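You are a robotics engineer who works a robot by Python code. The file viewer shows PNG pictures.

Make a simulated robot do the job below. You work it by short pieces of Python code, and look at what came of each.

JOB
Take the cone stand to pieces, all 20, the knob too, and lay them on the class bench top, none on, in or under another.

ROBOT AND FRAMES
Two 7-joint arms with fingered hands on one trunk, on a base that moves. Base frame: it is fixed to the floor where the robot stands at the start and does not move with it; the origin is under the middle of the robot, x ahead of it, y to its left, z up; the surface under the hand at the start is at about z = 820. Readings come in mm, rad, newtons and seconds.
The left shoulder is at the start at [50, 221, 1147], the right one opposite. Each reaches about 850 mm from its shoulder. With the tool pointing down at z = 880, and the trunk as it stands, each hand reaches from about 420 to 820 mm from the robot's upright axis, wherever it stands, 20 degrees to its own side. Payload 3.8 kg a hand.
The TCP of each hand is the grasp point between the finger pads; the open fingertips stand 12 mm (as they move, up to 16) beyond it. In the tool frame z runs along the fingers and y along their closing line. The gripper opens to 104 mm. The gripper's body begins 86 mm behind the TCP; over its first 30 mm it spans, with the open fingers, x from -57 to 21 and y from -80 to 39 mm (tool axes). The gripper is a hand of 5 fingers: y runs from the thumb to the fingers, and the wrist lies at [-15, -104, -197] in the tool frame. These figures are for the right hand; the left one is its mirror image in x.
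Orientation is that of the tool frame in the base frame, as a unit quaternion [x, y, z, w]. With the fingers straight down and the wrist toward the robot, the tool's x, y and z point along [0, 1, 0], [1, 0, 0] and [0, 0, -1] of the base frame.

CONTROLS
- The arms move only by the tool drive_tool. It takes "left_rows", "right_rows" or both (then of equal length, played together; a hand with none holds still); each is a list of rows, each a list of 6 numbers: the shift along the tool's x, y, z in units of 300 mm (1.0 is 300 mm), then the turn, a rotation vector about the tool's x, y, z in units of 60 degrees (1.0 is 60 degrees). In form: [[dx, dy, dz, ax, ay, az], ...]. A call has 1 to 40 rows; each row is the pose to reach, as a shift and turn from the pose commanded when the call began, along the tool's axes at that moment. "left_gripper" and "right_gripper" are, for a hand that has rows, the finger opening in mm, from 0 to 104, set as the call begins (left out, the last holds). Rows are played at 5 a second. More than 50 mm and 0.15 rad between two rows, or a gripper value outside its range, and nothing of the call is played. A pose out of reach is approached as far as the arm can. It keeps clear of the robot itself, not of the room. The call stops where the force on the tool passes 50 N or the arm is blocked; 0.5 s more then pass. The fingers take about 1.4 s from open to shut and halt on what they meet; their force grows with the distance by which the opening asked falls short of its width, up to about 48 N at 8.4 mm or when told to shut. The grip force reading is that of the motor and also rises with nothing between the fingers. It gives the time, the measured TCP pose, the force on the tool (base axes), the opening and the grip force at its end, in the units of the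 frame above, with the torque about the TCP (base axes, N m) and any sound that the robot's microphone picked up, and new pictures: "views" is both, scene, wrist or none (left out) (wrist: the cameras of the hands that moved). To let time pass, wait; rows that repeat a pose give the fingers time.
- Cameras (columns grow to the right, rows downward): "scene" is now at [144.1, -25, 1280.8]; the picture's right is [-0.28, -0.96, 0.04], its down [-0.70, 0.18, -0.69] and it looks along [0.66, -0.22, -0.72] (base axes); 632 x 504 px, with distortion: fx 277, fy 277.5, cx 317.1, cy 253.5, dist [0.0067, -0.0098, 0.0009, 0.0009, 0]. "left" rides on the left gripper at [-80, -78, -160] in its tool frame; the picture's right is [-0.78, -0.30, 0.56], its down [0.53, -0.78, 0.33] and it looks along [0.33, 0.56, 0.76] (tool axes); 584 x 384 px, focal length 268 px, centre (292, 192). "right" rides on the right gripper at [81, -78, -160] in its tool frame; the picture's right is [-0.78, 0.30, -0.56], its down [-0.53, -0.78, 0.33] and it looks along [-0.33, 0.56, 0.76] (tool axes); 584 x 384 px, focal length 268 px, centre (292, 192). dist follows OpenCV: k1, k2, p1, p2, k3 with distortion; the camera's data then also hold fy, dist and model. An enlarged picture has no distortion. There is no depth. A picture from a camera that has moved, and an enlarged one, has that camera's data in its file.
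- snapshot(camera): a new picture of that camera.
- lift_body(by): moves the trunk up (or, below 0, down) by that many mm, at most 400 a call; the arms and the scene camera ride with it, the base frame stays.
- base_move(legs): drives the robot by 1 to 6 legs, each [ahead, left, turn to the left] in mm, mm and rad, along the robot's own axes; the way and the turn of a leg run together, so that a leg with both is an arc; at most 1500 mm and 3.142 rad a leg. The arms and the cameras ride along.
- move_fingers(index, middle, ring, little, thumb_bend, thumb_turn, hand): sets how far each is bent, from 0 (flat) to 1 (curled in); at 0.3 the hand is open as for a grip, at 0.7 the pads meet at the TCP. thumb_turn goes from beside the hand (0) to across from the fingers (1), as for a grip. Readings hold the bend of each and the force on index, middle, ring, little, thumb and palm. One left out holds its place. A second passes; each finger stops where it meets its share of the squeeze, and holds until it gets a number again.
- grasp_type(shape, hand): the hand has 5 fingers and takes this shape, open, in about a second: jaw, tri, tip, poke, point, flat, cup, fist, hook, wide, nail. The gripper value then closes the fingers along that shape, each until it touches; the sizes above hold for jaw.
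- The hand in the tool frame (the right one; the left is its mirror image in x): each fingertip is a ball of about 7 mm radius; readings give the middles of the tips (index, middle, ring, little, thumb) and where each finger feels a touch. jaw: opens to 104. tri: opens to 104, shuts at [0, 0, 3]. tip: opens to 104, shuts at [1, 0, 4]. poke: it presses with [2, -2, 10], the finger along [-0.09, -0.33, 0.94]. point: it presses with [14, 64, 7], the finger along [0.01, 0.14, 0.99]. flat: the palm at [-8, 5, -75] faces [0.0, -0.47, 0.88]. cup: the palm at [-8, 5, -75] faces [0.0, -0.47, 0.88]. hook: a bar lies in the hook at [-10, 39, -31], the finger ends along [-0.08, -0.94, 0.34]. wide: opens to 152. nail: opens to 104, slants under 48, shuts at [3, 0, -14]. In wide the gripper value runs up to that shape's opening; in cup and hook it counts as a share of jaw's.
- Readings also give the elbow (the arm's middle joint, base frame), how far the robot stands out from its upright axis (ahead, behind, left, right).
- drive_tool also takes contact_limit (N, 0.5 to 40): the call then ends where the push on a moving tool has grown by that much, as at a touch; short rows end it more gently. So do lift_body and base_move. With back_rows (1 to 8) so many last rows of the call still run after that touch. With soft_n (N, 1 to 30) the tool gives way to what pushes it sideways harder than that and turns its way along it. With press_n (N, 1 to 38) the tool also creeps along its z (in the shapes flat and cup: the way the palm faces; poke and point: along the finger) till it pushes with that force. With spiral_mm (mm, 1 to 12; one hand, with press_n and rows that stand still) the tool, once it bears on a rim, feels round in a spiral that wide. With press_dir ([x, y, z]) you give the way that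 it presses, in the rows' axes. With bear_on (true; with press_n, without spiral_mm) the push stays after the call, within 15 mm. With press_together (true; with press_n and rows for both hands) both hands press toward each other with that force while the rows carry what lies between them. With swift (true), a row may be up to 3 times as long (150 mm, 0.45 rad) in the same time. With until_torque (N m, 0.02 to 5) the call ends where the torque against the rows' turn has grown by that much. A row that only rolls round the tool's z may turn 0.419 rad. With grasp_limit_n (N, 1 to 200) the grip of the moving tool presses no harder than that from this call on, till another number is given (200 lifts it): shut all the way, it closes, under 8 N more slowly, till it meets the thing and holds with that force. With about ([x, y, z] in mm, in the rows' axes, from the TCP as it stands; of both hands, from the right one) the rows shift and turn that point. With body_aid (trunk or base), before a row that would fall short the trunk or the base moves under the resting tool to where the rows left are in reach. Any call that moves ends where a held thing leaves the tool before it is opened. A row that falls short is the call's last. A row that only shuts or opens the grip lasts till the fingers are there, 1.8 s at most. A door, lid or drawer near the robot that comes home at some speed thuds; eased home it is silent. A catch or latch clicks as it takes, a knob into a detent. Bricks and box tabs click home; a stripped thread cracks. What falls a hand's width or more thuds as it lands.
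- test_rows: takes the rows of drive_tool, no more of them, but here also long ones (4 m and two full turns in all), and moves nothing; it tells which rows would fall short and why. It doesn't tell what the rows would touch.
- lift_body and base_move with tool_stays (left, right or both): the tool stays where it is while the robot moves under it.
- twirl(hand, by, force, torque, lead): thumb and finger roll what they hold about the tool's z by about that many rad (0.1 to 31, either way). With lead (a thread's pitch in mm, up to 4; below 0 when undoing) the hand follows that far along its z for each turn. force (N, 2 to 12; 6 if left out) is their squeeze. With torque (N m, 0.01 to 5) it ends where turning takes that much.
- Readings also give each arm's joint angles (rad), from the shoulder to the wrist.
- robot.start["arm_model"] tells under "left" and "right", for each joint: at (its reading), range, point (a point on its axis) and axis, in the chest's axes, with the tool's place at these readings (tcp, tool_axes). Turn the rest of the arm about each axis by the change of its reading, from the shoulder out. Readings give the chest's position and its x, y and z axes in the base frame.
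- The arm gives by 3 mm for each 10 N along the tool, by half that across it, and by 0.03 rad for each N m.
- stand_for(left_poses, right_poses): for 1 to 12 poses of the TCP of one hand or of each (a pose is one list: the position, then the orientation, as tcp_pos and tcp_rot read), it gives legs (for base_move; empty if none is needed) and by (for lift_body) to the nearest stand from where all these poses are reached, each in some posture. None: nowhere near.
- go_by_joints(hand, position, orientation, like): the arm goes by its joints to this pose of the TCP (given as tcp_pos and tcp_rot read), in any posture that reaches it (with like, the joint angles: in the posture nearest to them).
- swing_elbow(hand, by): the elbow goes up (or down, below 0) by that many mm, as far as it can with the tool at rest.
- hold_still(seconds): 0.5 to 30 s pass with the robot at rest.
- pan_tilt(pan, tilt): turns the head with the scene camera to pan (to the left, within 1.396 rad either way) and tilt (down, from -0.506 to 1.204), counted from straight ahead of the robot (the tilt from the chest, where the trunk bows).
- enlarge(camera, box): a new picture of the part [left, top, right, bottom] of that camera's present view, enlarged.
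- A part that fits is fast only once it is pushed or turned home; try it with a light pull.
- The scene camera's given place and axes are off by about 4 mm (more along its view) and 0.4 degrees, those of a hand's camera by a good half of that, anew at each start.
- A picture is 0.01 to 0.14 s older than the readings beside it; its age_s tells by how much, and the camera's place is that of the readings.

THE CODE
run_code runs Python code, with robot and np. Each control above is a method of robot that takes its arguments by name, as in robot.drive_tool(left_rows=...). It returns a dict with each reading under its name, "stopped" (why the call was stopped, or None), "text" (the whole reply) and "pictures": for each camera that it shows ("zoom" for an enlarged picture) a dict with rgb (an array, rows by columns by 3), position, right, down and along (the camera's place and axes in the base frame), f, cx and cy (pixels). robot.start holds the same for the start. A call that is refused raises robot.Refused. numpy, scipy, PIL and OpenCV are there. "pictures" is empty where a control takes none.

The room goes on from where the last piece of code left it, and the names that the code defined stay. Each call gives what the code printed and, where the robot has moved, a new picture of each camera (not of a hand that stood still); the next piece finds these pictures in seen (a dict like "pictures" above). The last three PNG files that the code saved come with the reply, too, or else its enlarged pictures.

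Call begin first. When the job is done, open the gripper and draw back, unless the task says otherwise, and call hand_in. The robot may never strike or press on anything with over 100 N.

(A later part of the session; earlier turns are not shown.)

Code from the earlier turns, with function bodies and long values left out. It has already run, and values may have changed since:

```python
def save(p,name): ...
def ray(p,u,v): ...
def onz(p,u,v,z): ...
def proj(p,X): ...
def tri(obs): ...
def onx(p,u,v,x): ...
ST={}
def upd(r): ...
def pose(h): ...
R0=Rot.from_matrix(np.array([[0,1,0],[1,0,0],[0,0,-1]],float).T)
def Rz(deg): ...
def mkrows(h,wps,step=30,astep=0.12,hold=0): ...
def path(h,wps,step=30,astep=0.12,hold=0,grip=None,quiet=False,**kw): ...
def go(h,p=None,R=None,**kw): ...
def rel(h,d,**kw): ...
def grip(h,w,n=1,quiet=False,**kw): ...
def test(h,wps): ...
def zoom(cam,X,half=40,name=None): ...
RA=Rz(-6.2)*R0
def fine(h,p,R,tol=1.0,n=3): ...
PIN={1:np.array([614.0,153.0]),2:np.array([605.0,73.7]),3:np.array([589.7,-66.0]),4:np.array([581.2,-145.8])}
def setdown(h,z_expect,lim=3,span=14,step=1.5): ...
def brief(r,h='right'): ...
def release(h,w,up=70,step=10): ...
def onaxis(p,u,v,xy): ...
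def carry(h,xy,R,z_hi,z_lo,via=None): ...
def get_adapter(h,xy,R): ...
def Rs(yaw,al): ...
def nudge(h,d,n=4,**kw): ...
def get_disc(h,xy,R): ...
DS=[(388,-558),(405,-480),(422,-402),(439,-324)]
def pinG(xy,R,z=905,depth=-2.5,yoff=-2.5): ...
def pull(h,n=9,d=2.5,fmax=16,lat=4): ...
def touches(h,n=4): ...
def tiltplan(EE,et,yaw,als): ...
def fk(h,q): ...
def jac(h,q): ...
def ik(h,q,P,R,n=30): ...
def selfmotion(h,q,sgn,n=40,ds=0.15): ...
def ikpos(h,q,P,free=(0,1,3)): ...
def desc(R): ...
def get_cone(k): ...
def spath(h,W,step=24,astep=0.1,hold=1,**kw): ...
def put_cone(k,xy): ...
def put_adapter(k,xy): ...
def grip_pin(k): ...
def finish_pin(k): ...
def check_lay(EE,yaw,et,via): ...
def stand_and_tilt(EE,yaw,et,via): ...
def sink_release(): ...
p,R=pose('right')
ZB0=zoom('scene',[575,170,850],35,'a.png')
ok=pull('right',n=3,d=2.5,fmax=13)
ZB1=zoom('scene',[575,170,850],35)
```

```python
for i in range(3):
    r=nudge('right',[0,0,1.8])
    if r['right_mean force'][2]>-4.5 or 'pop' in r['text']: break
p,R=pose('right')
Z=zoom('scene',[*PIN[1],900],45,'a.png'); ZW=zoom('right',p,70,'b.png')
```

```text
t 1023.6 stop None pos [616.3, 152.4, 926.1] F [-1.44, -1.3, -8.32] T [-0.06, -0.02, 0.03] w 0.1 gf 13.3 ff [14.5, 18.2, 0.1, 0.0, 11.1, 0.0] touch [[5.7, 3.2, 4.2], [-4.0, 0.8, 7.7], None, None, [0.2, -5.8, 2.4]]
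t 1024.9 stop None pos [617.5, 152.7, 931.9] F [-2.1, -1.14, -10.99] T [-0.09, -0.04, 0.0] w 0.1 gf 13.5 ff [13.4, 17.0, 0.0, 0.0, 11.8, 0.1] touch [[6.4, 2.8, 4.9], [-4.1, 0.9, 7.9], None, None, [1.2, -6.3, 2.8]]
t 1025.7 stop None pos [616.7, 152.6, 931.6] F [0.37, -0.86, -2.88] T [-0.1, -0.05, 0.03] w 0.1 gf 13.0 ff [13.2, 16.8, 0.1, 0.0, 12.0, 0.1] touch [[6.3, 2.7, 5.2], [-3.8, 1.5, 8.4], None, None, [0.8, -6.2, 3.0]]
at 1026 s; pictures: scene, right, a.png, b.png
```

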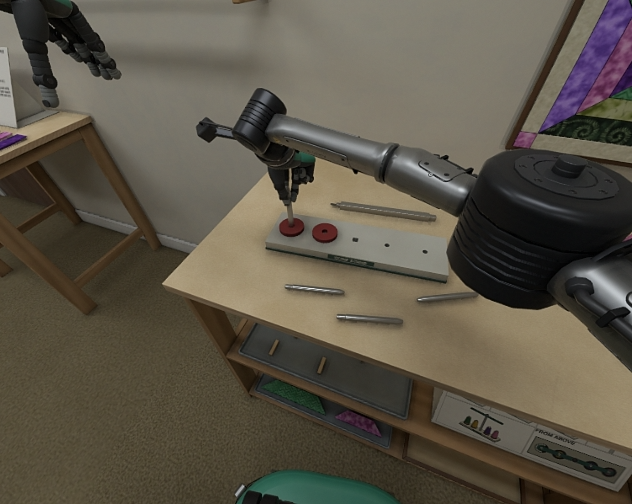

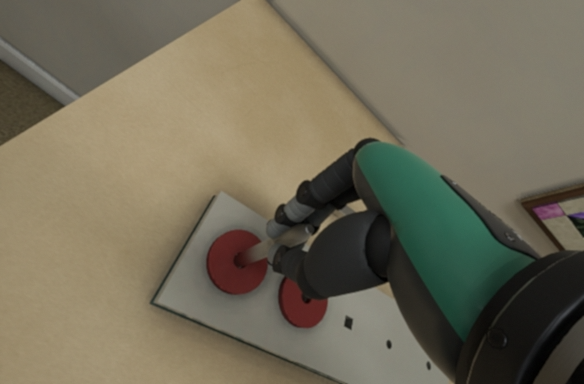

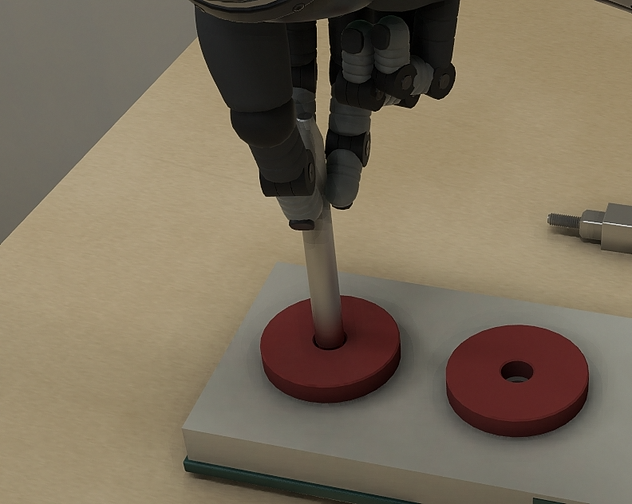

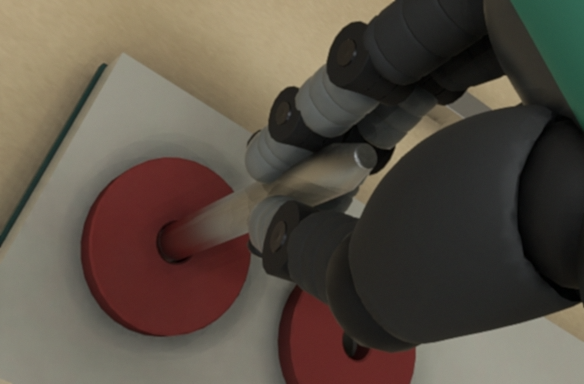

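```python
r=grip('right',24,n=3)
p,R=pose('right')
Z=zoom('scene',[*PIN[1],900],45,'a.png'); ZW=zoom('right',p,70,'b.png')
G=np.array([*PIN[1],928.])+RA.apply([0,1.2,0]); fine('right',G,RA,tol=1.0)
r=grip('right',0,n=6,grasp_limit_n=9); print(r['right_fingertips']); touches('right',2)
ok=pull('right',n=3,d=2.2,fmax=7); print(ok)
ZW=zoom('right',p,70,'c.png')
```

```text
t 1027.3 stop None pos [617.1, 153.6, 932.2] F [-0.09, -0.19, -0.69] T [0.02, 0.01, -0.04] w 25.1 gf 0.1 ff [0.1, 0.1, 0.0, 0.0, 0.0, 0.0] touch None
fine [614.8 152.6 928.4] 0.006
t 1030.4 stop None pos [614.9, 152.6, 928.3] F [-0.23, -0.05, 0.23] T [0.01, 0.0, -0.02] w 1.5 gf 6.6 ff [3.6, 3.5, 0.0, 0.0, 5.6, 0.0] touch [[5.5, 3.2, 2.6], [-5.7, 6.0, 5.0], None, None, [-1.4, -5.0, 2.3]]
[[9.1, 6.3, 3.6], [-9.0, 8.7, 3.8], [-25.3, -6.3, -64.0], [-35.9, -7.6, -68.0], [-0.5, -9.5, 3.5]]
touch [[4.5, 4.0, 3.8], [-5.2, 5.4, 4.0], [-0.6, -4.4, 3.6]] dz [-0.4  0.2  0.1] F [0.2, -0.12, 0.04] w 1.6 gf 7.1
t 1032.6 stop None pos [613.5, 152.1, 931.0] F [0.39, -0.07, -0.21] T [0.0, -0.02, -0.02] w 2.1 gf 8.4 ff [3.9, 4.5, 0.0, 0.0, 7.4, 0.0] touch [[4.2, 3.2, 3.5], [-6.2, 5.9, 4.1], None, None, [-1.6, -4.1, 2.8]]
    ['heard: pop']
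True
at 1033 s; pictures: scene, a.png, b.png, c.png
```

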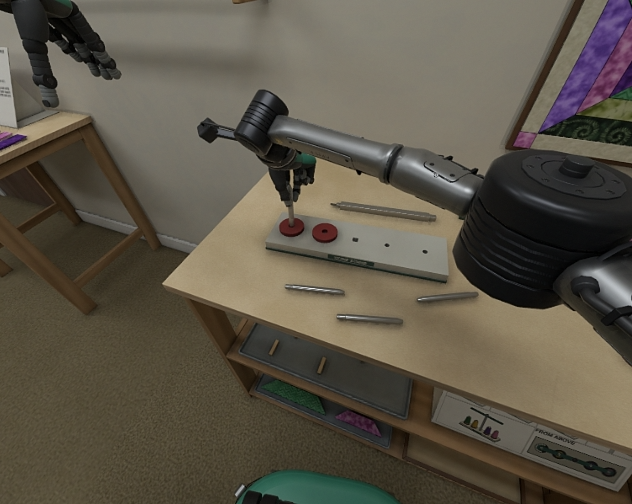

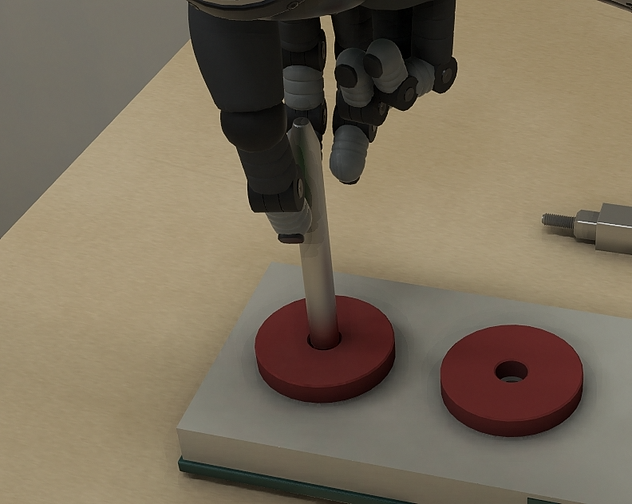

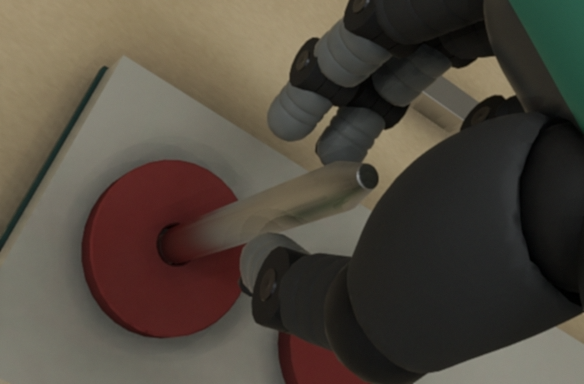

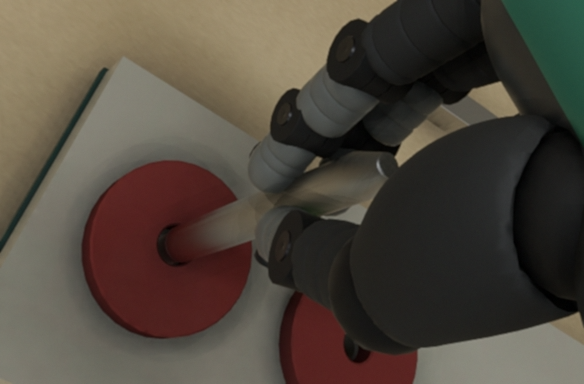

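```python
r=rel('right',[0,0,38],step=3,hold=2,contact_limit=4,grasp_limit_n=7.5); assert not r['stopped']
touches('right',2)
p,R=pose('right')
ZP=zoom('scene',p-[0,0,35],45,'a.png'); ZW=zoom('right',p-[0,0,30],70,'b.png')
S=robot.snapshot(camera='scene')['pictures']['scene']
print('pin2',onz(S,337,317,826),onz(S,403,321,826),'pin3',onz(S,285,287,826),onz(S,344,293,826),'edge',onz(S,300,354,820),onz(S,560,478,820))
for EE_,yaw in [((415,-155),90),((415,-155),80),((415,-155),70)]:
    W,ok=check_lay(np.array([*EE_,820.]),yaw,np.array([2,-2,89.]),[([520,50,967],Rs(yaw,90))])
```

```text
t 1035.8 stop None pos [614.0, 152.5, 968.9] F [0.12, -0.17, -0.72] T [0.01, 0.05, -0.02] w 2.1 gf 7.5 ff [3.7, 4.2, 0.0, 0.0, 6.7, 0.0] touch [[3.6, 3.5, 3.5], [-5.8, 6.1, 3.5], None, None, [-0.9, -4.2, 2.6]]
touch [[4.2, 2.8, 3.8], [-6.2, 6.0, 3.2], [-1.4, -4.2, 2.4]] dz [ 0.   0.4 -0.4] F [-0.12, -0.23, -0.24] w 2.1 gf 7.9
pin2 [407.87  26.54 826.  ] [416.46 -92.74 826.  ] pin3 [461.3  137.63 826.  ] [462.95  18.26 826.  ] edge [332.15  81.83 820.  ] [ 218.78 -280.29  820.  ]
[ 415. -155.  820.] 90 right hand would fall short: row 25, 26, 27, 28 (row 25: joint 3, 7 at its end (1 is at the shoulder); short by 4.0 mm and 0.035 rad; another posture of the arm reaches the last pose; with body_aid the robot looks for a 
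[ 415. -155.  820.] 80 every row is in reach
[ 415. -155.  820.] 70 right hand would fall short: row 17, 18, 19, 20, 21, 22, 23, 24, 25, 26, 27, 28 (row 17: joint 4 at its end (1 is at the shoulder); short by 4.0 mm and 0.052 rad; another posture of the arm reaches the last pose; with bo
at 1037 s; pictures: scene, right, a.png, b.png
```

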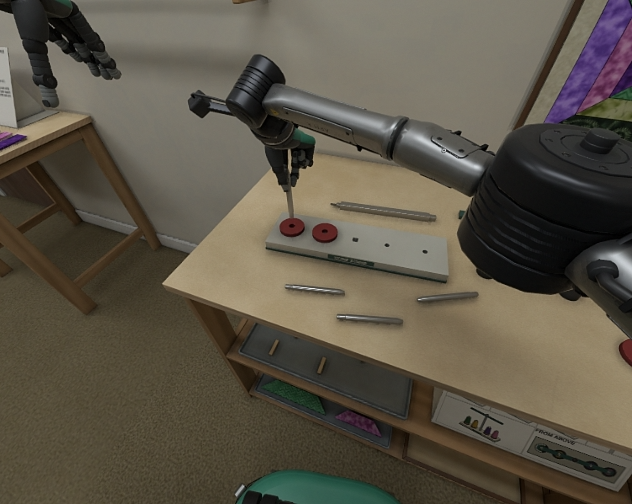

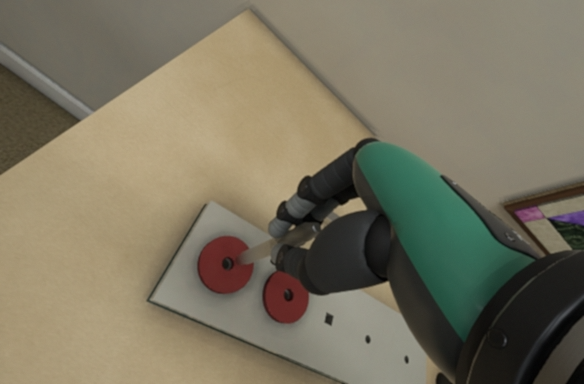

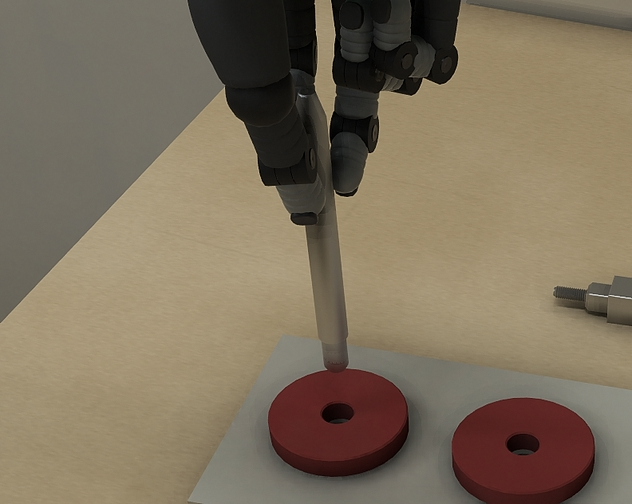

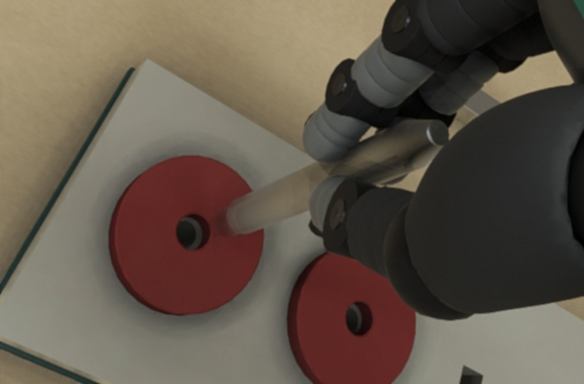

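```python
E,e=tri([(ZP,336,364),(ZW,229,219)]); et=R.inv().apply(E-p); print(E,e,et)
for dx in (0,50,90):
    for yaw in (72,78,84,90):
        W,ok=check_lay(np.array([415+dx,-155,820.]),yaw,et,[([520,50,967],Rs(yaw,90))])
```

```text
[614.44 150.72 883.1 ] [1.9, 1.9] [-1.98  0.85 85.59]
[ 415. -155.  820.] 72 right hand would fall short: row 17, 18, 19, 20, 21, 22, 23, 24, 25 (row 17: joint 4 at its end (1 is at the shoulder); short by 4.0 mm and 0.035 rad; another posture of the arm reaches the last pose; with body_aid the r
[ 415. -155.  820.] 78 every row is in reach
[ 415. -155.  820.] 84 right hand would fall short: row 26, 27, 28 (row 26: joint 7 at its end (1 is at the shoulder); short by 3.0 mm and 0.035 rad; another posture of the arm reaches the last pose; with body_aid the robot looks for a place f
[ 415. -155.  820.] 90 right hand would fall short: row 25, 26, 27, 28 (row 25: joint 7 at its end (1 is at the shoulder); short by 4.0 mm and 0.052 rad; another posture of the arm reaches the last pose; with body_aid the robot looks for a pla
[ 465. -155.  820.] 72 right hand would fall short: row 26, 27, 28 (row 26: joint 3, 5 at its end (1 is at the shoulder); short by 5.0 mm and 0.052 rad; another posture of the arm reaches the last pose; with body_aid the robot looks for a plac
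[ 465. -155.  820.] 78 every row is in reach
[ 465. -155.  820.] 84 every row is in reach
[ 465. -155.  820.] 90 right hand would fall short: row 25 (row 25: joint 7 at its end (1 is at the shoulder); short by 5.0 mm and 0.07 rad; another posture of the arm reaches the last pose; with body_aid the robot looks for a place from which
[ 505. -155.  820.] 72 every row is in reach
[ 505. -155.  820.] 78 every row is in reach
[ 505. -155.  820.] 84 right hand would fall short: row 25 (row 25: joint 7 at its end (1 is at the shoulder); short by 4.0 mm and 0.052 rad; another posture of the arm reaches the last pose; with body_aid the robot looks for a place from whic
[ 505. -155.  820.] 90 every row is in reach
at 1037 s; pictures: scene
```

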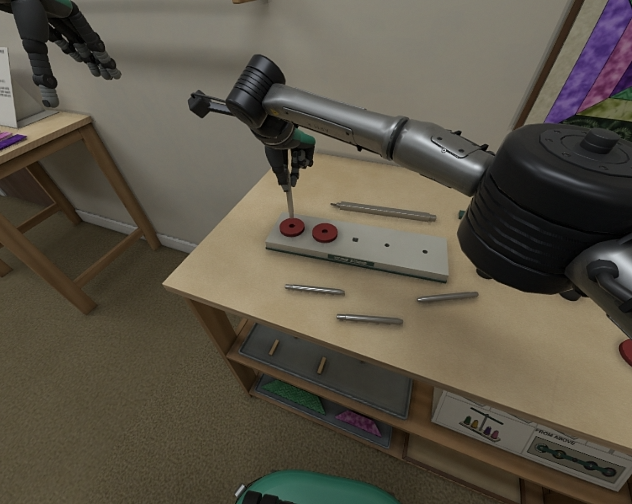

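```python
for EE_ in [(490,285),(500,285),(480,280)]:
    for yaw in (84,90,96,102):
        W,ok=check_lay(np.array([*EE_,820.]),yaw,et,[([520,200,967],Rs(yaw,90))])
print('left edge',onz(S,164,287,820),onz(S,268,175,820),'base corner',onz(S,267,249,822))
```

```text
[490. 285. 820.] 84 right hand would fall short: row 7, 8, 9, 10, 20, 21, 22, 23 (row 7: joint 2 at its end (1 is at the shoulder); short by 27.0 mm and 0.0 rad; another posture of the arm reaches the last pose; with body_aid the robot look
[490. 285. 820.] 90 right hand would fall short: row 7, 8, 9, 10, 21, 22 (row 7: joint 2 at its end (1 is at the shoulder); short by 13.0 mm and 0.0 rad; another posture of the arm reaches the last pose; with body_aid the robot looks for a 
[490. 285. 820.] 96 right hand would fall short: row 8, 9 (row 8: joint 2 at its end (1 is at the shoulder); short by 26.0 mm and 0.0 rad; another posture of the arm reaches the last pose; with body_aid the robot looks for a place from whic
[490. 285. 820.] 102 right hand would fall short: row 8, 9 (row 8: joint 2 at its end (1 is at the shoulder); short by 13.0 mm and 0.0 rad; another posture of the arm reaches the last pose; with body_aid the robot looks for a place from whic
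[500. 285. 820.] 84 right hand would fall short: row 6, 7, 8, 9, 10, 20, 21, 22, 23 (row 6: joint 2 at its end (1 is at the shoulder); short by 3.0 mm and 0.0 rad; another posture of the arm reaches the last pose; with body_aid the robot lo
[500. 285. 820.] 90 right hand would fall short: row 7, 8, 9, 10, 21 (row 7: joint 2 at its end (1 is at the shoulder); short by 16.0 mm and 0.0 rad; another posture of the arm reaches the last pose; with body_aid the robot looks for a plac
[500. 285. 820.] 96 right hand would fall short: row 7, 8, 9 (row 7: joint 2 at its end (1 is at the shoulder); short by 3.0 mm and 0.0 rad; another posture of the arm reaches the last pose; with body_aid the robot looks for a place from wh
[500. 285. 820.] 102 right hand would fall short: row 8, 9 (row 8: joint 2 at its end (1 is at the shoulder); short by 16.0 mm and 0.0 rad; another posture of the arm reaches the last pose; with body_aid the robot looks for a place from whic
[480. 280. 820.] 84 right hand would fall short: row 7, 8, 9, 10, 20, 21, 22, 23 (row 7: joint 2 at its end (1 is at the shoulder); short by 22.0 mm and 0.0 rad; another posture of the arm reaches the last pose; with body_aid the robot look
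[480. 280. 820.] 90 right hand would fall short: row 7, 8, 9, 21, 22, 23 (row 7: joint 2 at its end (1 is at the shoulder); short by 7.0 mm and 0.0 rad; another posture of the arm reaches the last pose; with body_aid the robot looks for a p
[480. 280. 820.] 96 right hand would fall short: row 8, 9 (row 8: joint 2 at its end (1 is at the shoulder); short by 17.0 mm and 0.0 rad; another posture of the arm reaches the last pose; with body_aid the robot looks for a place from whic
[480. 280. 820.] 102 right hand would fall short: row 8, 9 (row 8: joint 2 at its end (1 is at the shoulder); short by 4.0 mm and 0.0 rad; another posture of the arm reaches the last pose; with body_aid the robot looks for a place from which
left edge [431.57 389.08 820.  ] [877.75 290.27 820.  ] base corner [564.05 204.89 822.  ]
at 1037 s; pictures: scene
```

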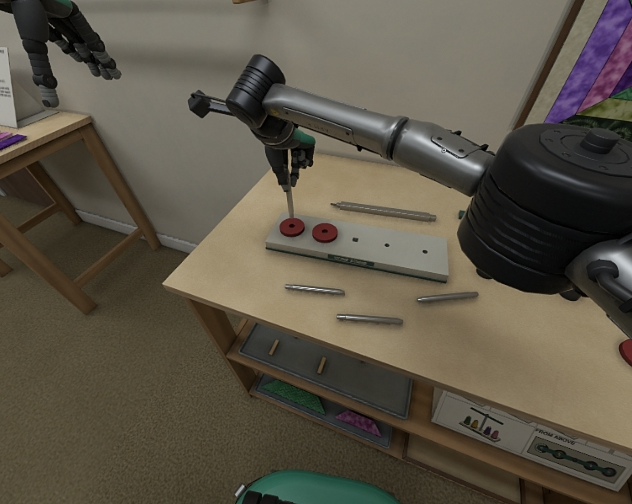

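```python
spath('right',[([500,140,965],Rs(90,90)),([477,135,945],None)],step=14)
r=upd(robot.base_move(legs=[[20,170,0]])); brief(r); print(r['robot x, y, heading'],r['left_tcp_pos'])
W,ok=check_lay(np.array([497,305,820.]),90,et,[])
r=upd(robot.pan_tilt(pan=0.0,tilt=0.72))
```

```text
t 1039.6 stop None pos [478.2, 134.8, 946.0] F [-0.4, 0.1, -0.3] T [-0.05, 0.01, -0.02] w 2.7 gf 7.9 ff [4.3, 5.3, 0.0, 0.1, 6.5, 0.0] touch [[4.5, 3.7, 3.9], [-5.8, 6.3, 3.8], None, None, [-1.9, -3.7, 2.9]]
t 1041.6 stop None pos [497.8, 307.6, 945.0] F [0.5, 0.4, -0.3] T [-0.04, -0.01, 0.01] w 2.2 gf 7.3 ff [4.5, 4.4, 0.0, 0.0, 6.7, 0.0] touch [[4.6, 4.2, 4.5], [-4.9, 6.6, 3.9], None, None, [-1.5, -3.6, 2.3]]
[19.9, 175.0, 0.007] [540.1, 572.0, 1170.3]
[497. 305. 820.] 90 every row is in reach
at 1043 s; pictures: scene, right, left
```

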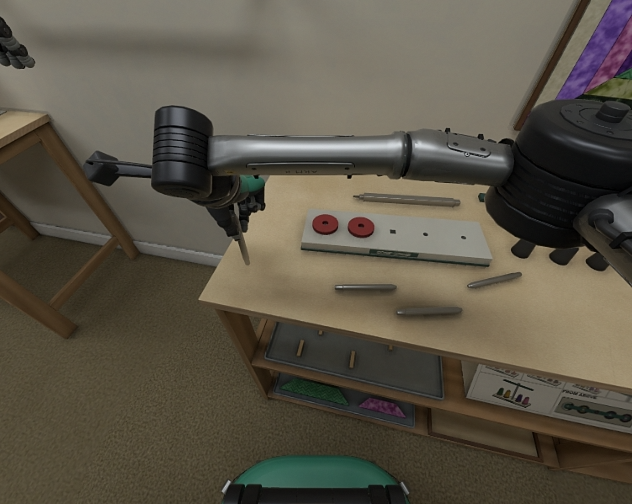

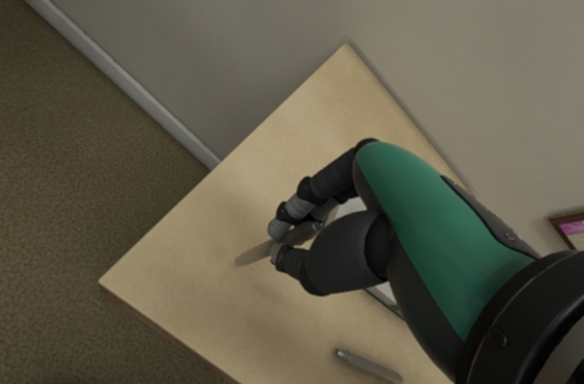

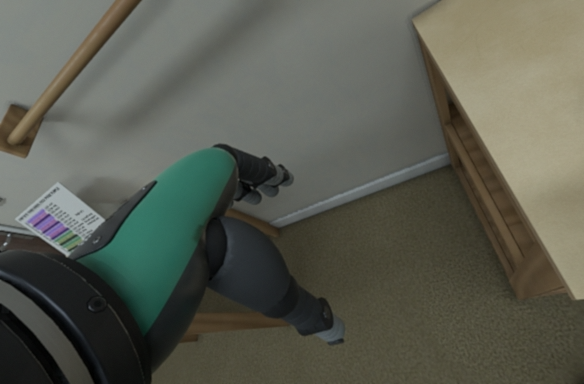

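```python
ZP=stand_and_tilt(np.array([497,300,820.]),90,et,[])
```

```text
[497. 300. 820.] 90 every row is in reach
t 1043.5 stop None pos [497.3, 301.2, 922.1] F [0.3, -0.6, -0.3] T [0.01, 0.0, -0.01] w 2.2 gf 7.5 ff [4.4, 4.4, 0.0, 0.0, 6.7, 0.1] touch [[4.7, 3.5, 3.6], [-4.9, 5.4, 3.8], None, None, [-0.6, -3.8, 2.8]]
t 1047.0 stop contact pos [496.0, 301.0, 907.7] F [0.5, -0.1, 0.8] T [0.01, 0.0, 0.02] w 2.2 gf 7.5 ff [4.5, 4.6, 0.0, 0.0, 7.1, 0.0] touch [[4.5, 3.1, 3.8], [-5.0, 6.7, 2.6], None, None, [-1.3, -4.1, 2.6]]
t 1052.7 stop None pos [495.6, 222.9, 868.4] F [-0.3, 0.0, -1.0] T [-0.01, 0.02, -0.01] w 2.9 gf 7.2 ff [3.8, 5.5, 0.1, 0.0, 5.3, 0.0] touch [[5.2, 4.3, 2.8], [-5.3, 6.0, 4.5], None, None, [-0.6, -3.8, 3.2]]
[0.887, 0.803, -1.265, 1.983, -2.85, 0.401, -1.175] [224.1, -243.8, 987.6]
at 1053 s; pictures: scene, right, a.png
```

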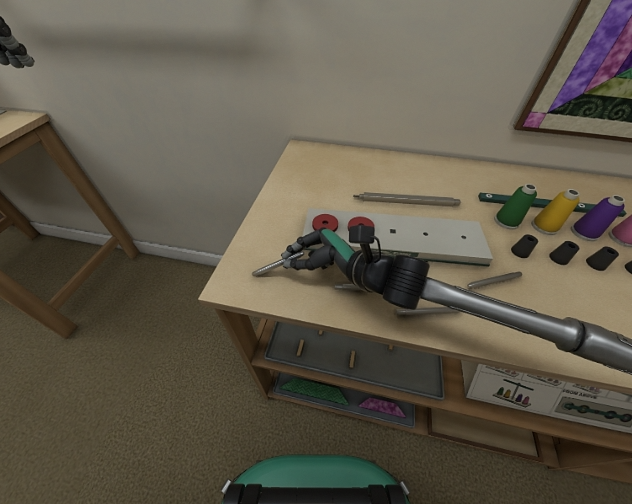

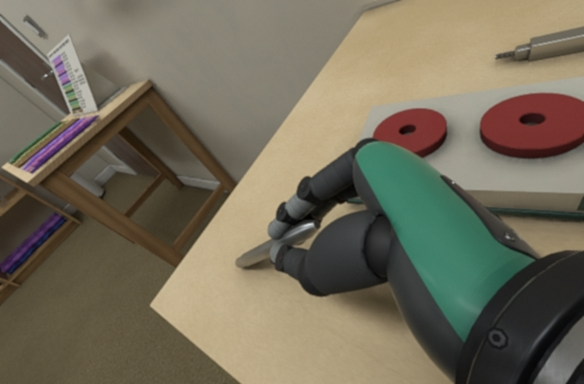

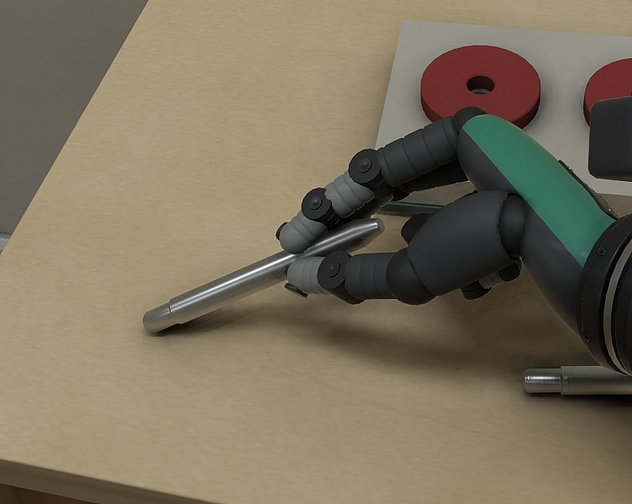

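```python
sink_release()
```

```text
every row is in reach
t 1056.5 stop None pos [496.5, 216.1, 843.6] F [-0.2, 0.0, 1.0] T [0.05, 0.03, 0.03] w 3.8 gf 7.8 ff [6.1, 6.9, 0.0, 0.2, 6.0, 0.0] touch [[4.7, 3.5, 5.7], [-5.1, 6.3, 2.5], None, None, [-0.4, -3.2, 3.7]]
[0.616, 0.723, -1.009, 1.927, -2.641, 0.396, -1.581]
t 1062.5 stop None pos [496.2, 216.5, 845.3] F [0.95, -0.18, 2.24] T [-0.11, -0.09, 0.05] w 29.3 gf 0.1 ff [0.0, 0.0, 0.0, 2.1, 0.0, 0.0] touch [None, None, None, [-50.8, 16.6, -41.2], None]
at 1063 s; pictures: scene, right, a.png, b.png
```

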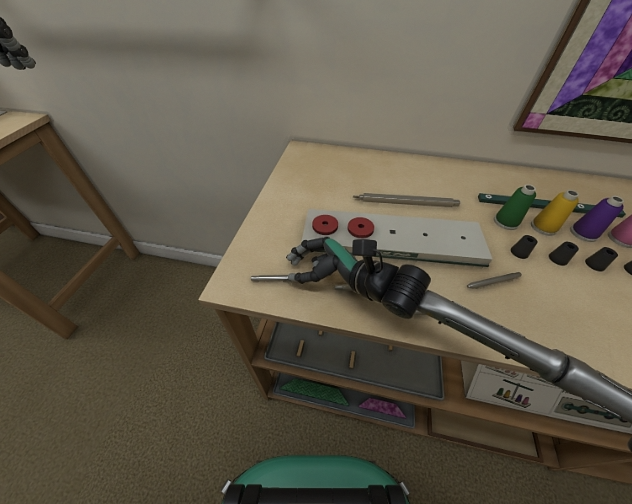

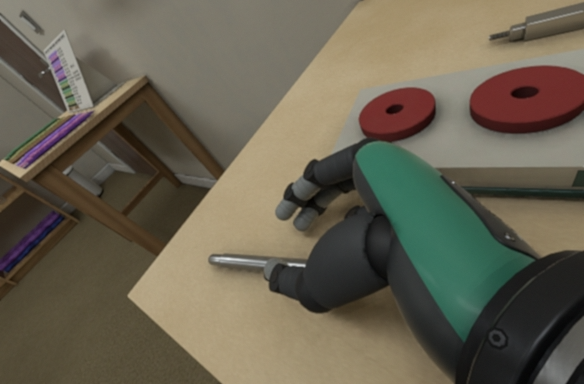

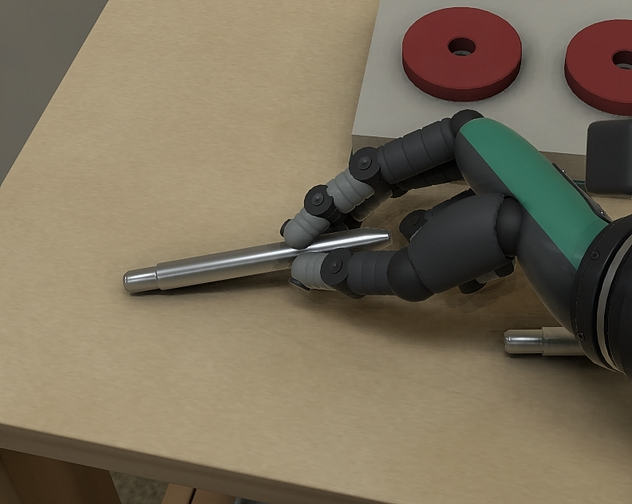

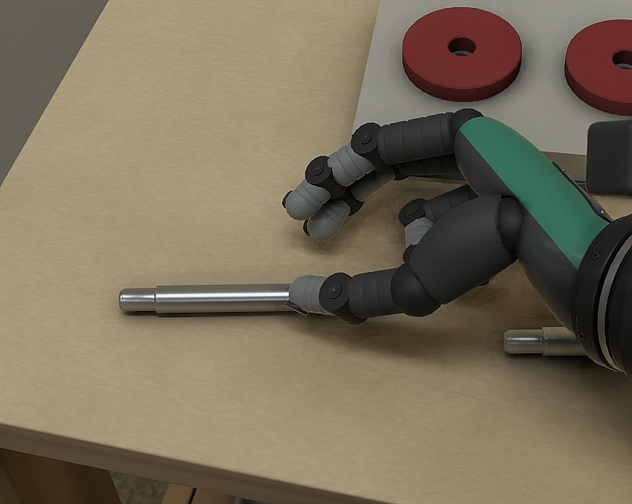

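```python
p,R=pose('right')
spath('right',[(p+[-2,0,30],Rs(90,31)),(p+[10,-20,80],Rs(86,58)),([560,120,950],RA),([*PIN[2],925],RA)],step=16,astep=0.09)
r=grip('right',76,n=2,grasp_limit_n=6)
ZD=zoom('right',[609,113,856],75,'a.png'); print(proj(ZD,[*PIN[2],856]),proj(ZD,[*PIN[1],856]))
```

```text
t 1066.9 stop None pos [605.2, 72.8, 923.1] F [-0.1, 0.3, -0.2] T [-0.01, 0.0, -0.01] w 29.3 gf 0.1 ff [0.1, 0.1, 0.1, 0.0, 0.1, 0.0] touch None
t 1068.1 stop None pos [604.8, 73.1, 923.2] F [-0.02, -0.32, 0.29] T [0.0, 0.01, 0.04] w 74.2 gf 0.0 ff [0.0, 0.1, 0.1, 0.0, 0.0, 0.0] touch None
[392.65 245.02] [180.57 128.93]
at 1068 s; pictures: scene, right, a.png
```

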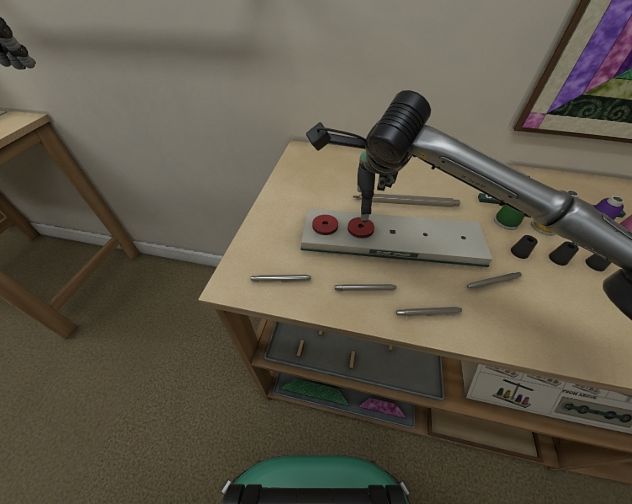

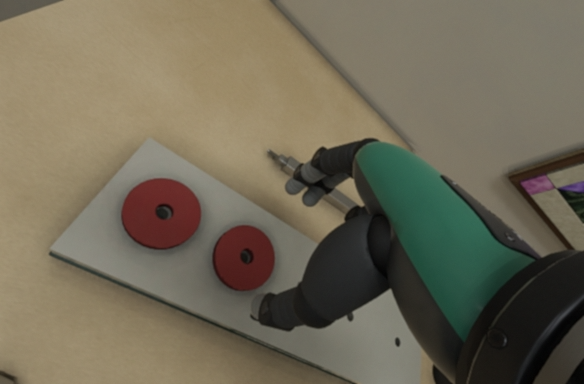

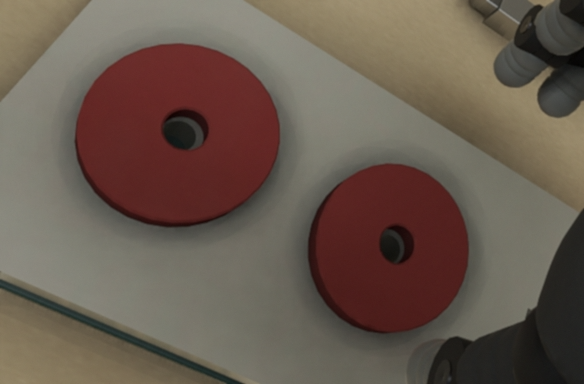

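```python
c2=onz(ZD,396.5,244,856); c1=onz(ZD,185,128.5,856); print(c2,c1)
def move_disc(c,xy,rot):
    r=get_disc('right',c,RA)
    assert r['right_width']>45 and r['right_grasp_force']>3
    r=rel('right',[0,0,26],step=3,hold=2)
    assert r['right_width']>45
    spath('right',[([585,-20,888],RA),([500,-200,885],Rz(-20)*R0)],step=18,hold=0)
    spath('right',[([*xy,875],Rz(rot)*R0),([*xy,850],None)],step=16)
    r=setdown('right',833,lim=2.5); assert r['stopped']
    r=nudge('right',[0,0,0.7],n=1)
    release('right',74,up=80)
move_disc(c2,DS[2],-30)
spath('right',[([540,-100,930],RA),([c1[0],c1[1],920],RA)],step=26,grip=76)
ZD=zoom('right',c1,60,'a.png'); print(proj(ZD,c1))
```

```text
[605.83  72.43 856.  ] [614.67 151.91 856.  ]
fine [607.8  73.1 867.1] 0.001
t 1075.1 stop contact pos [606.7, 73.7, 857.7] F [-0.7, 0.1, 2.3] T [-0.04, -0.09, -0.01] w 74.7 gf 0.0 ff [0.0, 2.2, 0.1, 0.0, 0.0, 0.0] touch [None, [-10.4, 45.2, 13.0], None, None, None]
t 1075.6 stop None pos [606.3, 73.4, 859.9] F [0.3, 0.3, 1.5] T [-0.01, -0.1, 0.01] w 75.0 gf 0.1 ff [0.1, 1.5, 0.1, 0.0, 0.1, 0.0] touch [None, [-12.4, 45.8, 11.7], None, None, None]
t 1077.8 stop None pos [606.6, 73.5, 859.7] F [-0.08, -0.05, 1.18] T [-0.01, 0.01, -0.03] w 51.5 gf 5.8 ff [3.6, 2.3, 0.1, 0.0, 5.7, 0.0] touch [[8.1, 28.4, 4.5], [-8.1, 28.2, 3.9], None, None, [1.4, -29.1, 2.3]]
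[[8.1, 33.2, 3.9], [-8.9, 32.6, 4.0], [-24.8, -6.6, -63.9], [-36.1, -7.5, -68.0], [-0.1, -33.2, 2.2]]
t 1080.1 stop None pos [607.0, 72.5, 886.1] F [-0.16, -0.47, 0.16] T [-0.01, 0.03, 0.02] w 51.5 gf 6.9 ff [3.4, 2.3, 0.0, 0.0, 5.5, 0.0] touch [[8.1, 28.5, 4.1], [-7.7, 26.9, 3.8], None, None, [0.7, -28.6, 3.2]]
t 1084.2 stop None pos [498.4, -199.2, 883.4] F [0.5, 0.4, 0.3] T [-0.03, 0.02, -0.01] w 51.3 gf 6.3 ff [3.1, 2.5, 0.0, 0.0, 5.6, 0.1] touch [[8.3, 28.1, 3.6], [-7.9, 26.4, 4.0], None, None, [-0.8, -29.6, 2.8]]
t 1087.8 stop None pos [421.4, -402.6, 850.8] F [0.3, 0.1, 0.0] T [0.03, 0.04, -0.02] w 51.1 gf 6.1 ff [3.7, 1.9, 0.0, 0.0, 5.7, 0.0] touch [[8.3, 28.4, 4.5], [-7.7, 27.9, 4.4], None, None, [1.4, -29.3, 2.3]]
t 1091.3 stop contact pos [420.9, -401.5, 832.9] F [-0.2, -0.4, 1.8] T [-0.07, -0.06, 0.04] w 51.1 gf 5.1 ff [3.6, 3.1, 0.1, 0.1, 5.6, 0.1] touch [[7.3, 28.5, 4.2], [-9.7, 28.6, 6.9], None, None, [1.3, -29.0, 3.1]]
t 1091.7 stop None pos [420.9, -401.4, 833.3] F [0.9, -0.4, -0.4] T [0.02, 0.01, 0.0] w 51.1 gf 5.6 ff [3.6, 2.0, 0.0, 0.0, 5.4, 0.1] touch [[7.8, 28.5, 4.4], [-7.7, 27.0, 3.5], None, None, [1.4, -29.0, 2.4]]
t 1100.7 stop None pos [614.9, 152.0, 917.7] F [-0.5, 0.4, 0.8] T [-0.01, 0.0, 0.03] w 76.1 gf 0.1 ff [0.1, 0.0, 0.0, 0.1, 0.0, 0.0] touch None
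[295.37 194.2 ]
at 1101 s; pictures: scene, right, a.png
```

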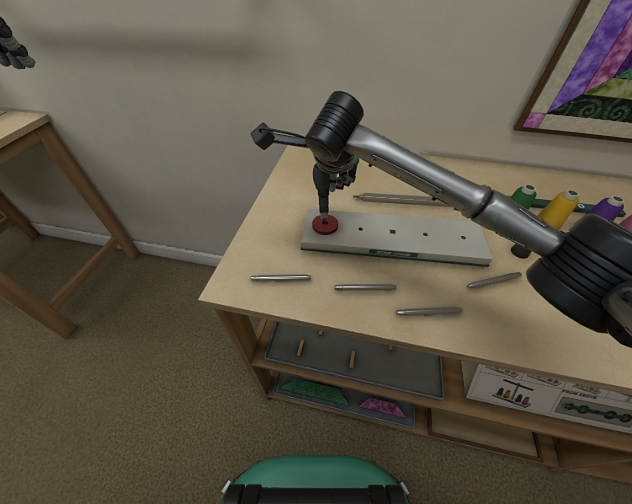

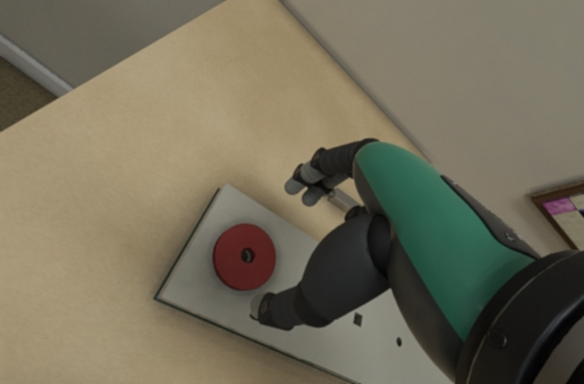

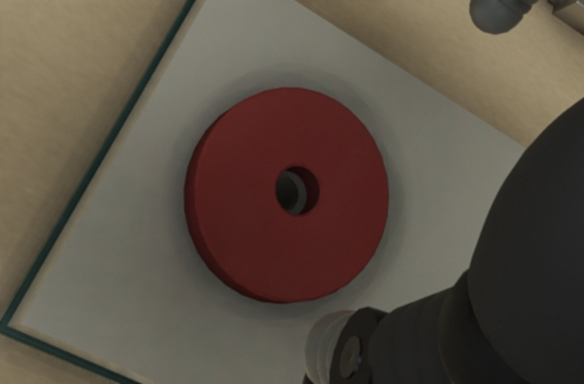

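```python
c1=onz(ZD,297,190.5,856); print(c1)
move_disc(c1,DS[3],-28)
spath('right',[([440,-330,1080],Rz(-28)*R0)],step=24)
r=upd(robot.pan_tilt(pan=-0.45,tilt=0.66))
```

```text
[615.79 151.79 856.  ]
fine [616.3 152.2 868.4] 0.005
t 1107.7 stop contact pos [617.5, 153.0, 858.7] F [-0.5, 0.6, 1.7] T [-0.01, -0.04, -0.02] w 75.9 gf 0.1 ff [0.1, 1.1, 0.0, 0.0, 0.0, 0.0] touch [None, [-10.7, 45.3, 11.9], None, None, None]
t 1108.2 stop None pos [617.3, 151.2, 859.4] F [0.5, -0.5, 0.2] T [-0.03, 0.01, -0.01] w 76.1 gf 0.2 ff [0.0, 0.1, 0.0, 0.0, 0.0, 0.0] touch None
t 1110.4 stop None pos [617.4, 151.3, 859.6] F [0.09, -0.02, -0.11] T [0.0, 0.03, 0.01] w 51.5 gf 5.8 ff [2.6, 2.7, 0.1, 0.0, 5.5, 0.0] touch [[8.3, 26.4, 4.0], [-7.8, 27.5, 3.7], None, None, [-0.9, -29.1, 2.5]]
[[8.8, 31.6, 4.6], [-9.2, 32.1, 4.0], [-24.7, -6.7, -63.5], [-36.7, -8.7, -67.7], [-0.3, -35.3, 3.4]]
t 1112.8 stop None pos [617.1, 153.1, 885.5] F [0.04, 0.09, -0.28] T [0.02, -0.02, -0.02] w 51.8 gf 6.8 ff [2.7, 2.9, 0.0, 0.0, 5.4, 0.0] touch [[8.4, 27.0, 3.3], [-8.2, 26.6, 4.2], None, None, [0.4, -29.2, 2.5]]
t 1117.6 stop None pos [499.1, -201.3, 885.6] F [-0.7, 0.6, 0.5] T [-0.01, 0.02, 0.01] w 51.7 gf 6.5 ff [2.7, 2.8, 0.0, 0.0, 5.5, 0.1] touch [[7.6, 27.1, 4.7], [-7.6, 26.9, 4.0], None, None, [-0.3, -29.5, 2.9]]
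t 1120.2 stop None pos [437.5, -322.9, 850.2] F [0.0, -0.3, -0.2] T [-0.01, -0.01, 0.01] w 51.7 gf 6.4 ff [2.7, 2.8, 0.0, 0.1, 5.4, 0.0] touch [[7.8, 26.8, 3.8], [-7.4, 27.1, 4.5], None, None, [-1.6, -28.4, 2.9]]
t 1123.3 stop contact pos [438.4, -323.2, 832.1] F [-0.8, 0.4, 1.9] T [0.01, 0.04, -0.01] w 51.7 gf 6.0 ff [2.8, 3.1, 0.0, 0.0, 5.5, 0.0] touch [[7.7, 26.9, 3.8], [-7.8, 26.3, 4.6], None, None, [-1.6, -30.0, 2.7]]
t 1123.8 stop None pos [438.3, -323.1, 832.5] F [-0.4, 0.5, 0.9] T [-0.01, 0.03, 0.0] w 51.7 gf 6.0 ff [2.7, 3.0, 0.0, 0.0, 5.5, 0.0] touch [[7.6, 27.3, 4.2], [-8.2, 27.0, 4.0], None, None, [-1.7, -28.1, 2.8]]
t 1129.5 stop None pos [440.5, -330.8, 1079.3] F [0.0, 0.0, -0.3] T [-0.02, 0.01, 0.02] w 75.2 gf 0.2 ff [0.0, 0.0, 0.0, 0.1, 0.0, 0.0] touch None
at 1131 s; pictures: scene, right
```

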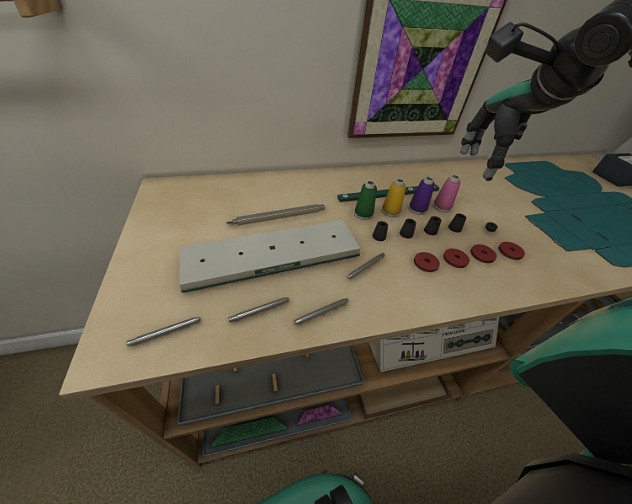

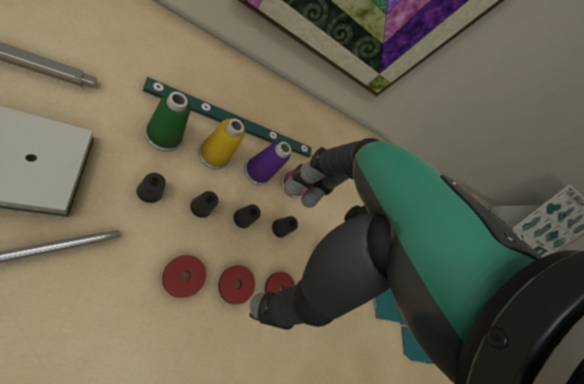

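```python
r=robot.enlarge(camera='scene',box=[110,180,390,360]); save(r['pictures']['zoom'],'a.png')
r=robot.enlarge(camera='scene',box=[330,160,540,290]); save(r['pictures']['zoom'],'b.png')
spath('right',[([640,-400,1120],Rz(-25)*R0)],step=24)
Zc=zoom('right',[660,-400,850],130,'c.png')
```

```text
t 1133.3 stop None pos [639.9, -400.8, 1119.7] F [-0.6, 0.0, 0.5] T [0.0, -0.04, 0.01] w 75.2 gf 0.1 ff [0.0, 0.1, 0.1, 0.0, 0.0, 0.0] touch None
at 1133 s; pictures: scene, right, a.png, b.png, c.png
```

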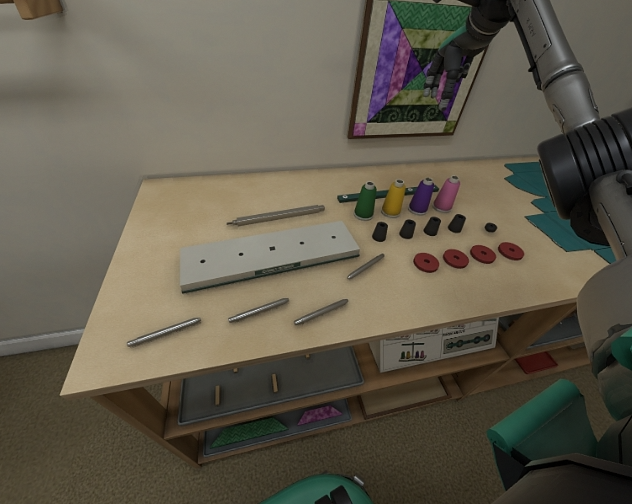

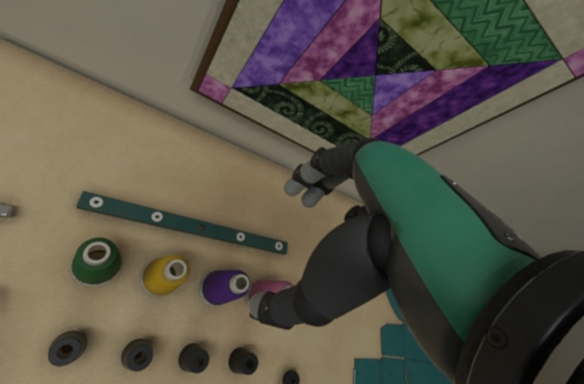

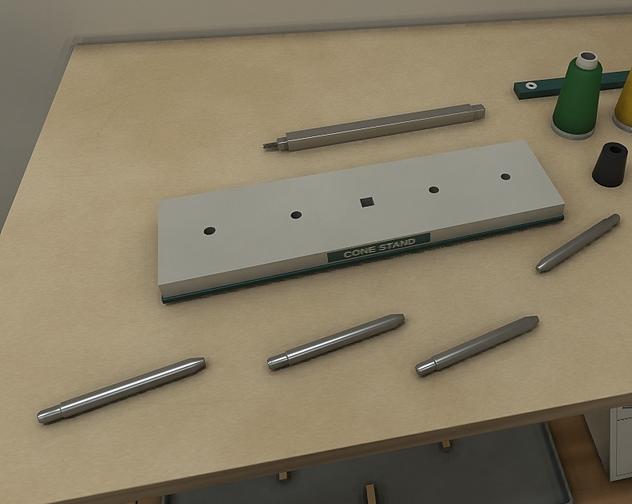

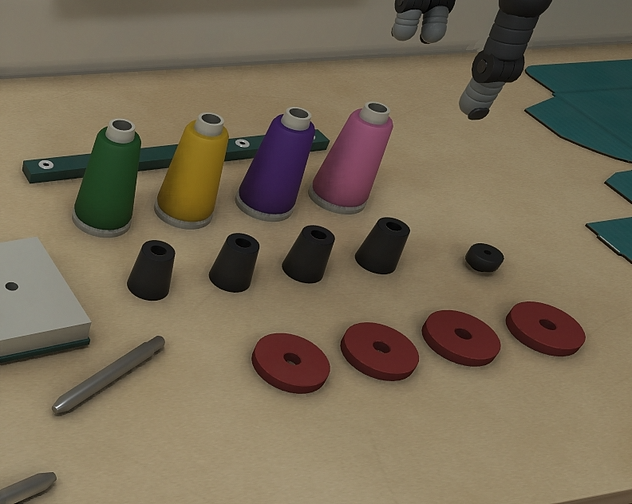

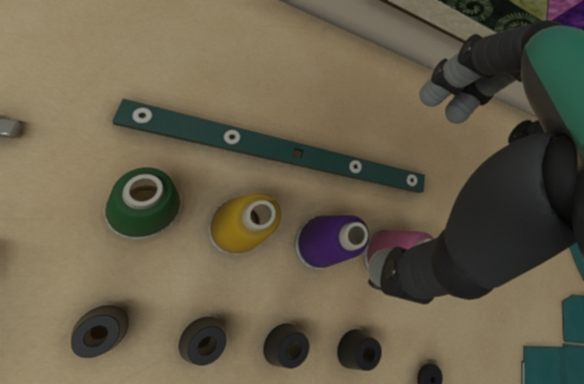

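```python
spath('right',[([480,-200,1140],Rz(-15)*R0)],step=24)
r=upd(robot.grasp_type(shape='jaw',hand='right'))
r=grip('right',104,n=2,grasp_limit_n=200)
r=upd(robot.hold_still(seconds=3)); brief(r)
r=upd(robot.pan_tilt(pan=-0.45,tilt=0.66))
r=robot.enlarge(camera='scene',box=[100,150,560,380]); save(r['pictures']['zoom'],'a.png')
```

```text
t 1136.1 stop None pos [478.1, -198.9, 1138.8] F [-0.8, -0.5, -0.9] T [-0.05, 0.01, 0.01] w 75.2 gf 0.1 ff [0.0, 0.1, 0.1, 0.0, 0.0, 0.0] touch None
t 1137.5 stop None pos [478.3, -198.9, 1138.5] F [-0.27, -0.27, -0.03] T [0.0, -0.01, 0.0] w 98.4 gf 0.0 ff [0.0, 0.1, 0.0, 0.0, 0.0, 0.0] touch None
t 1140.5 stop None pos [478.3, -198.9, 1138.5] F [0.06, 0.18, 0.03] T [0.02, -0.01, 0.01] w 98.4 gf 0.0 ff [0.1, 0.0, 0.0, 0.0, 0.1, 0.0] touch None
at 1142 s; pictures: scene, right, a.png
```

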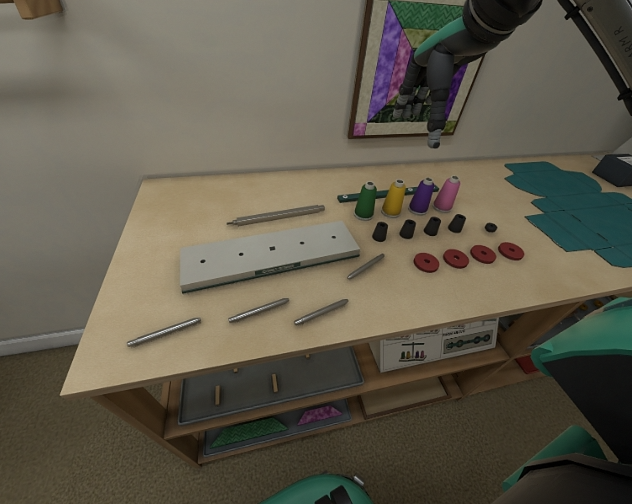

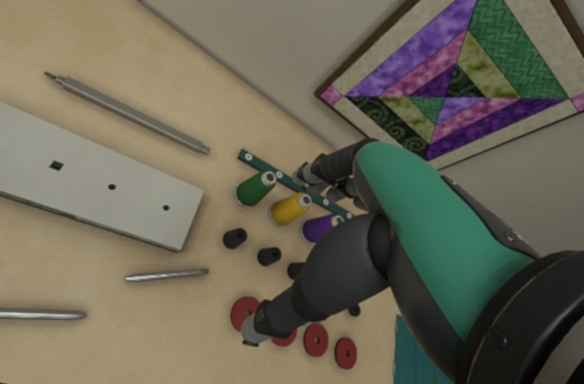

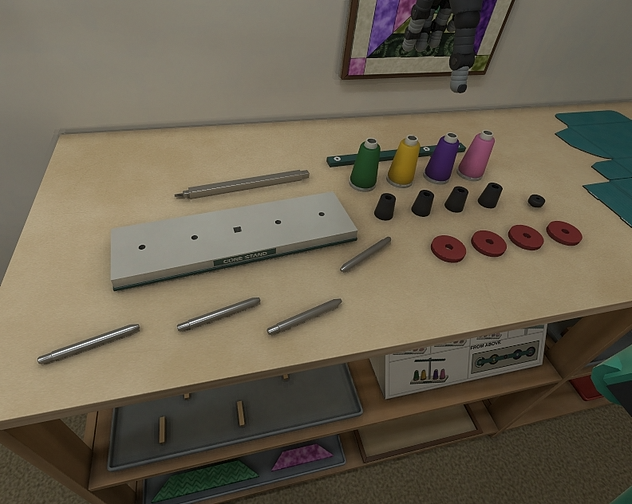

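Request:
hand_in()

```text
Handed in.
```

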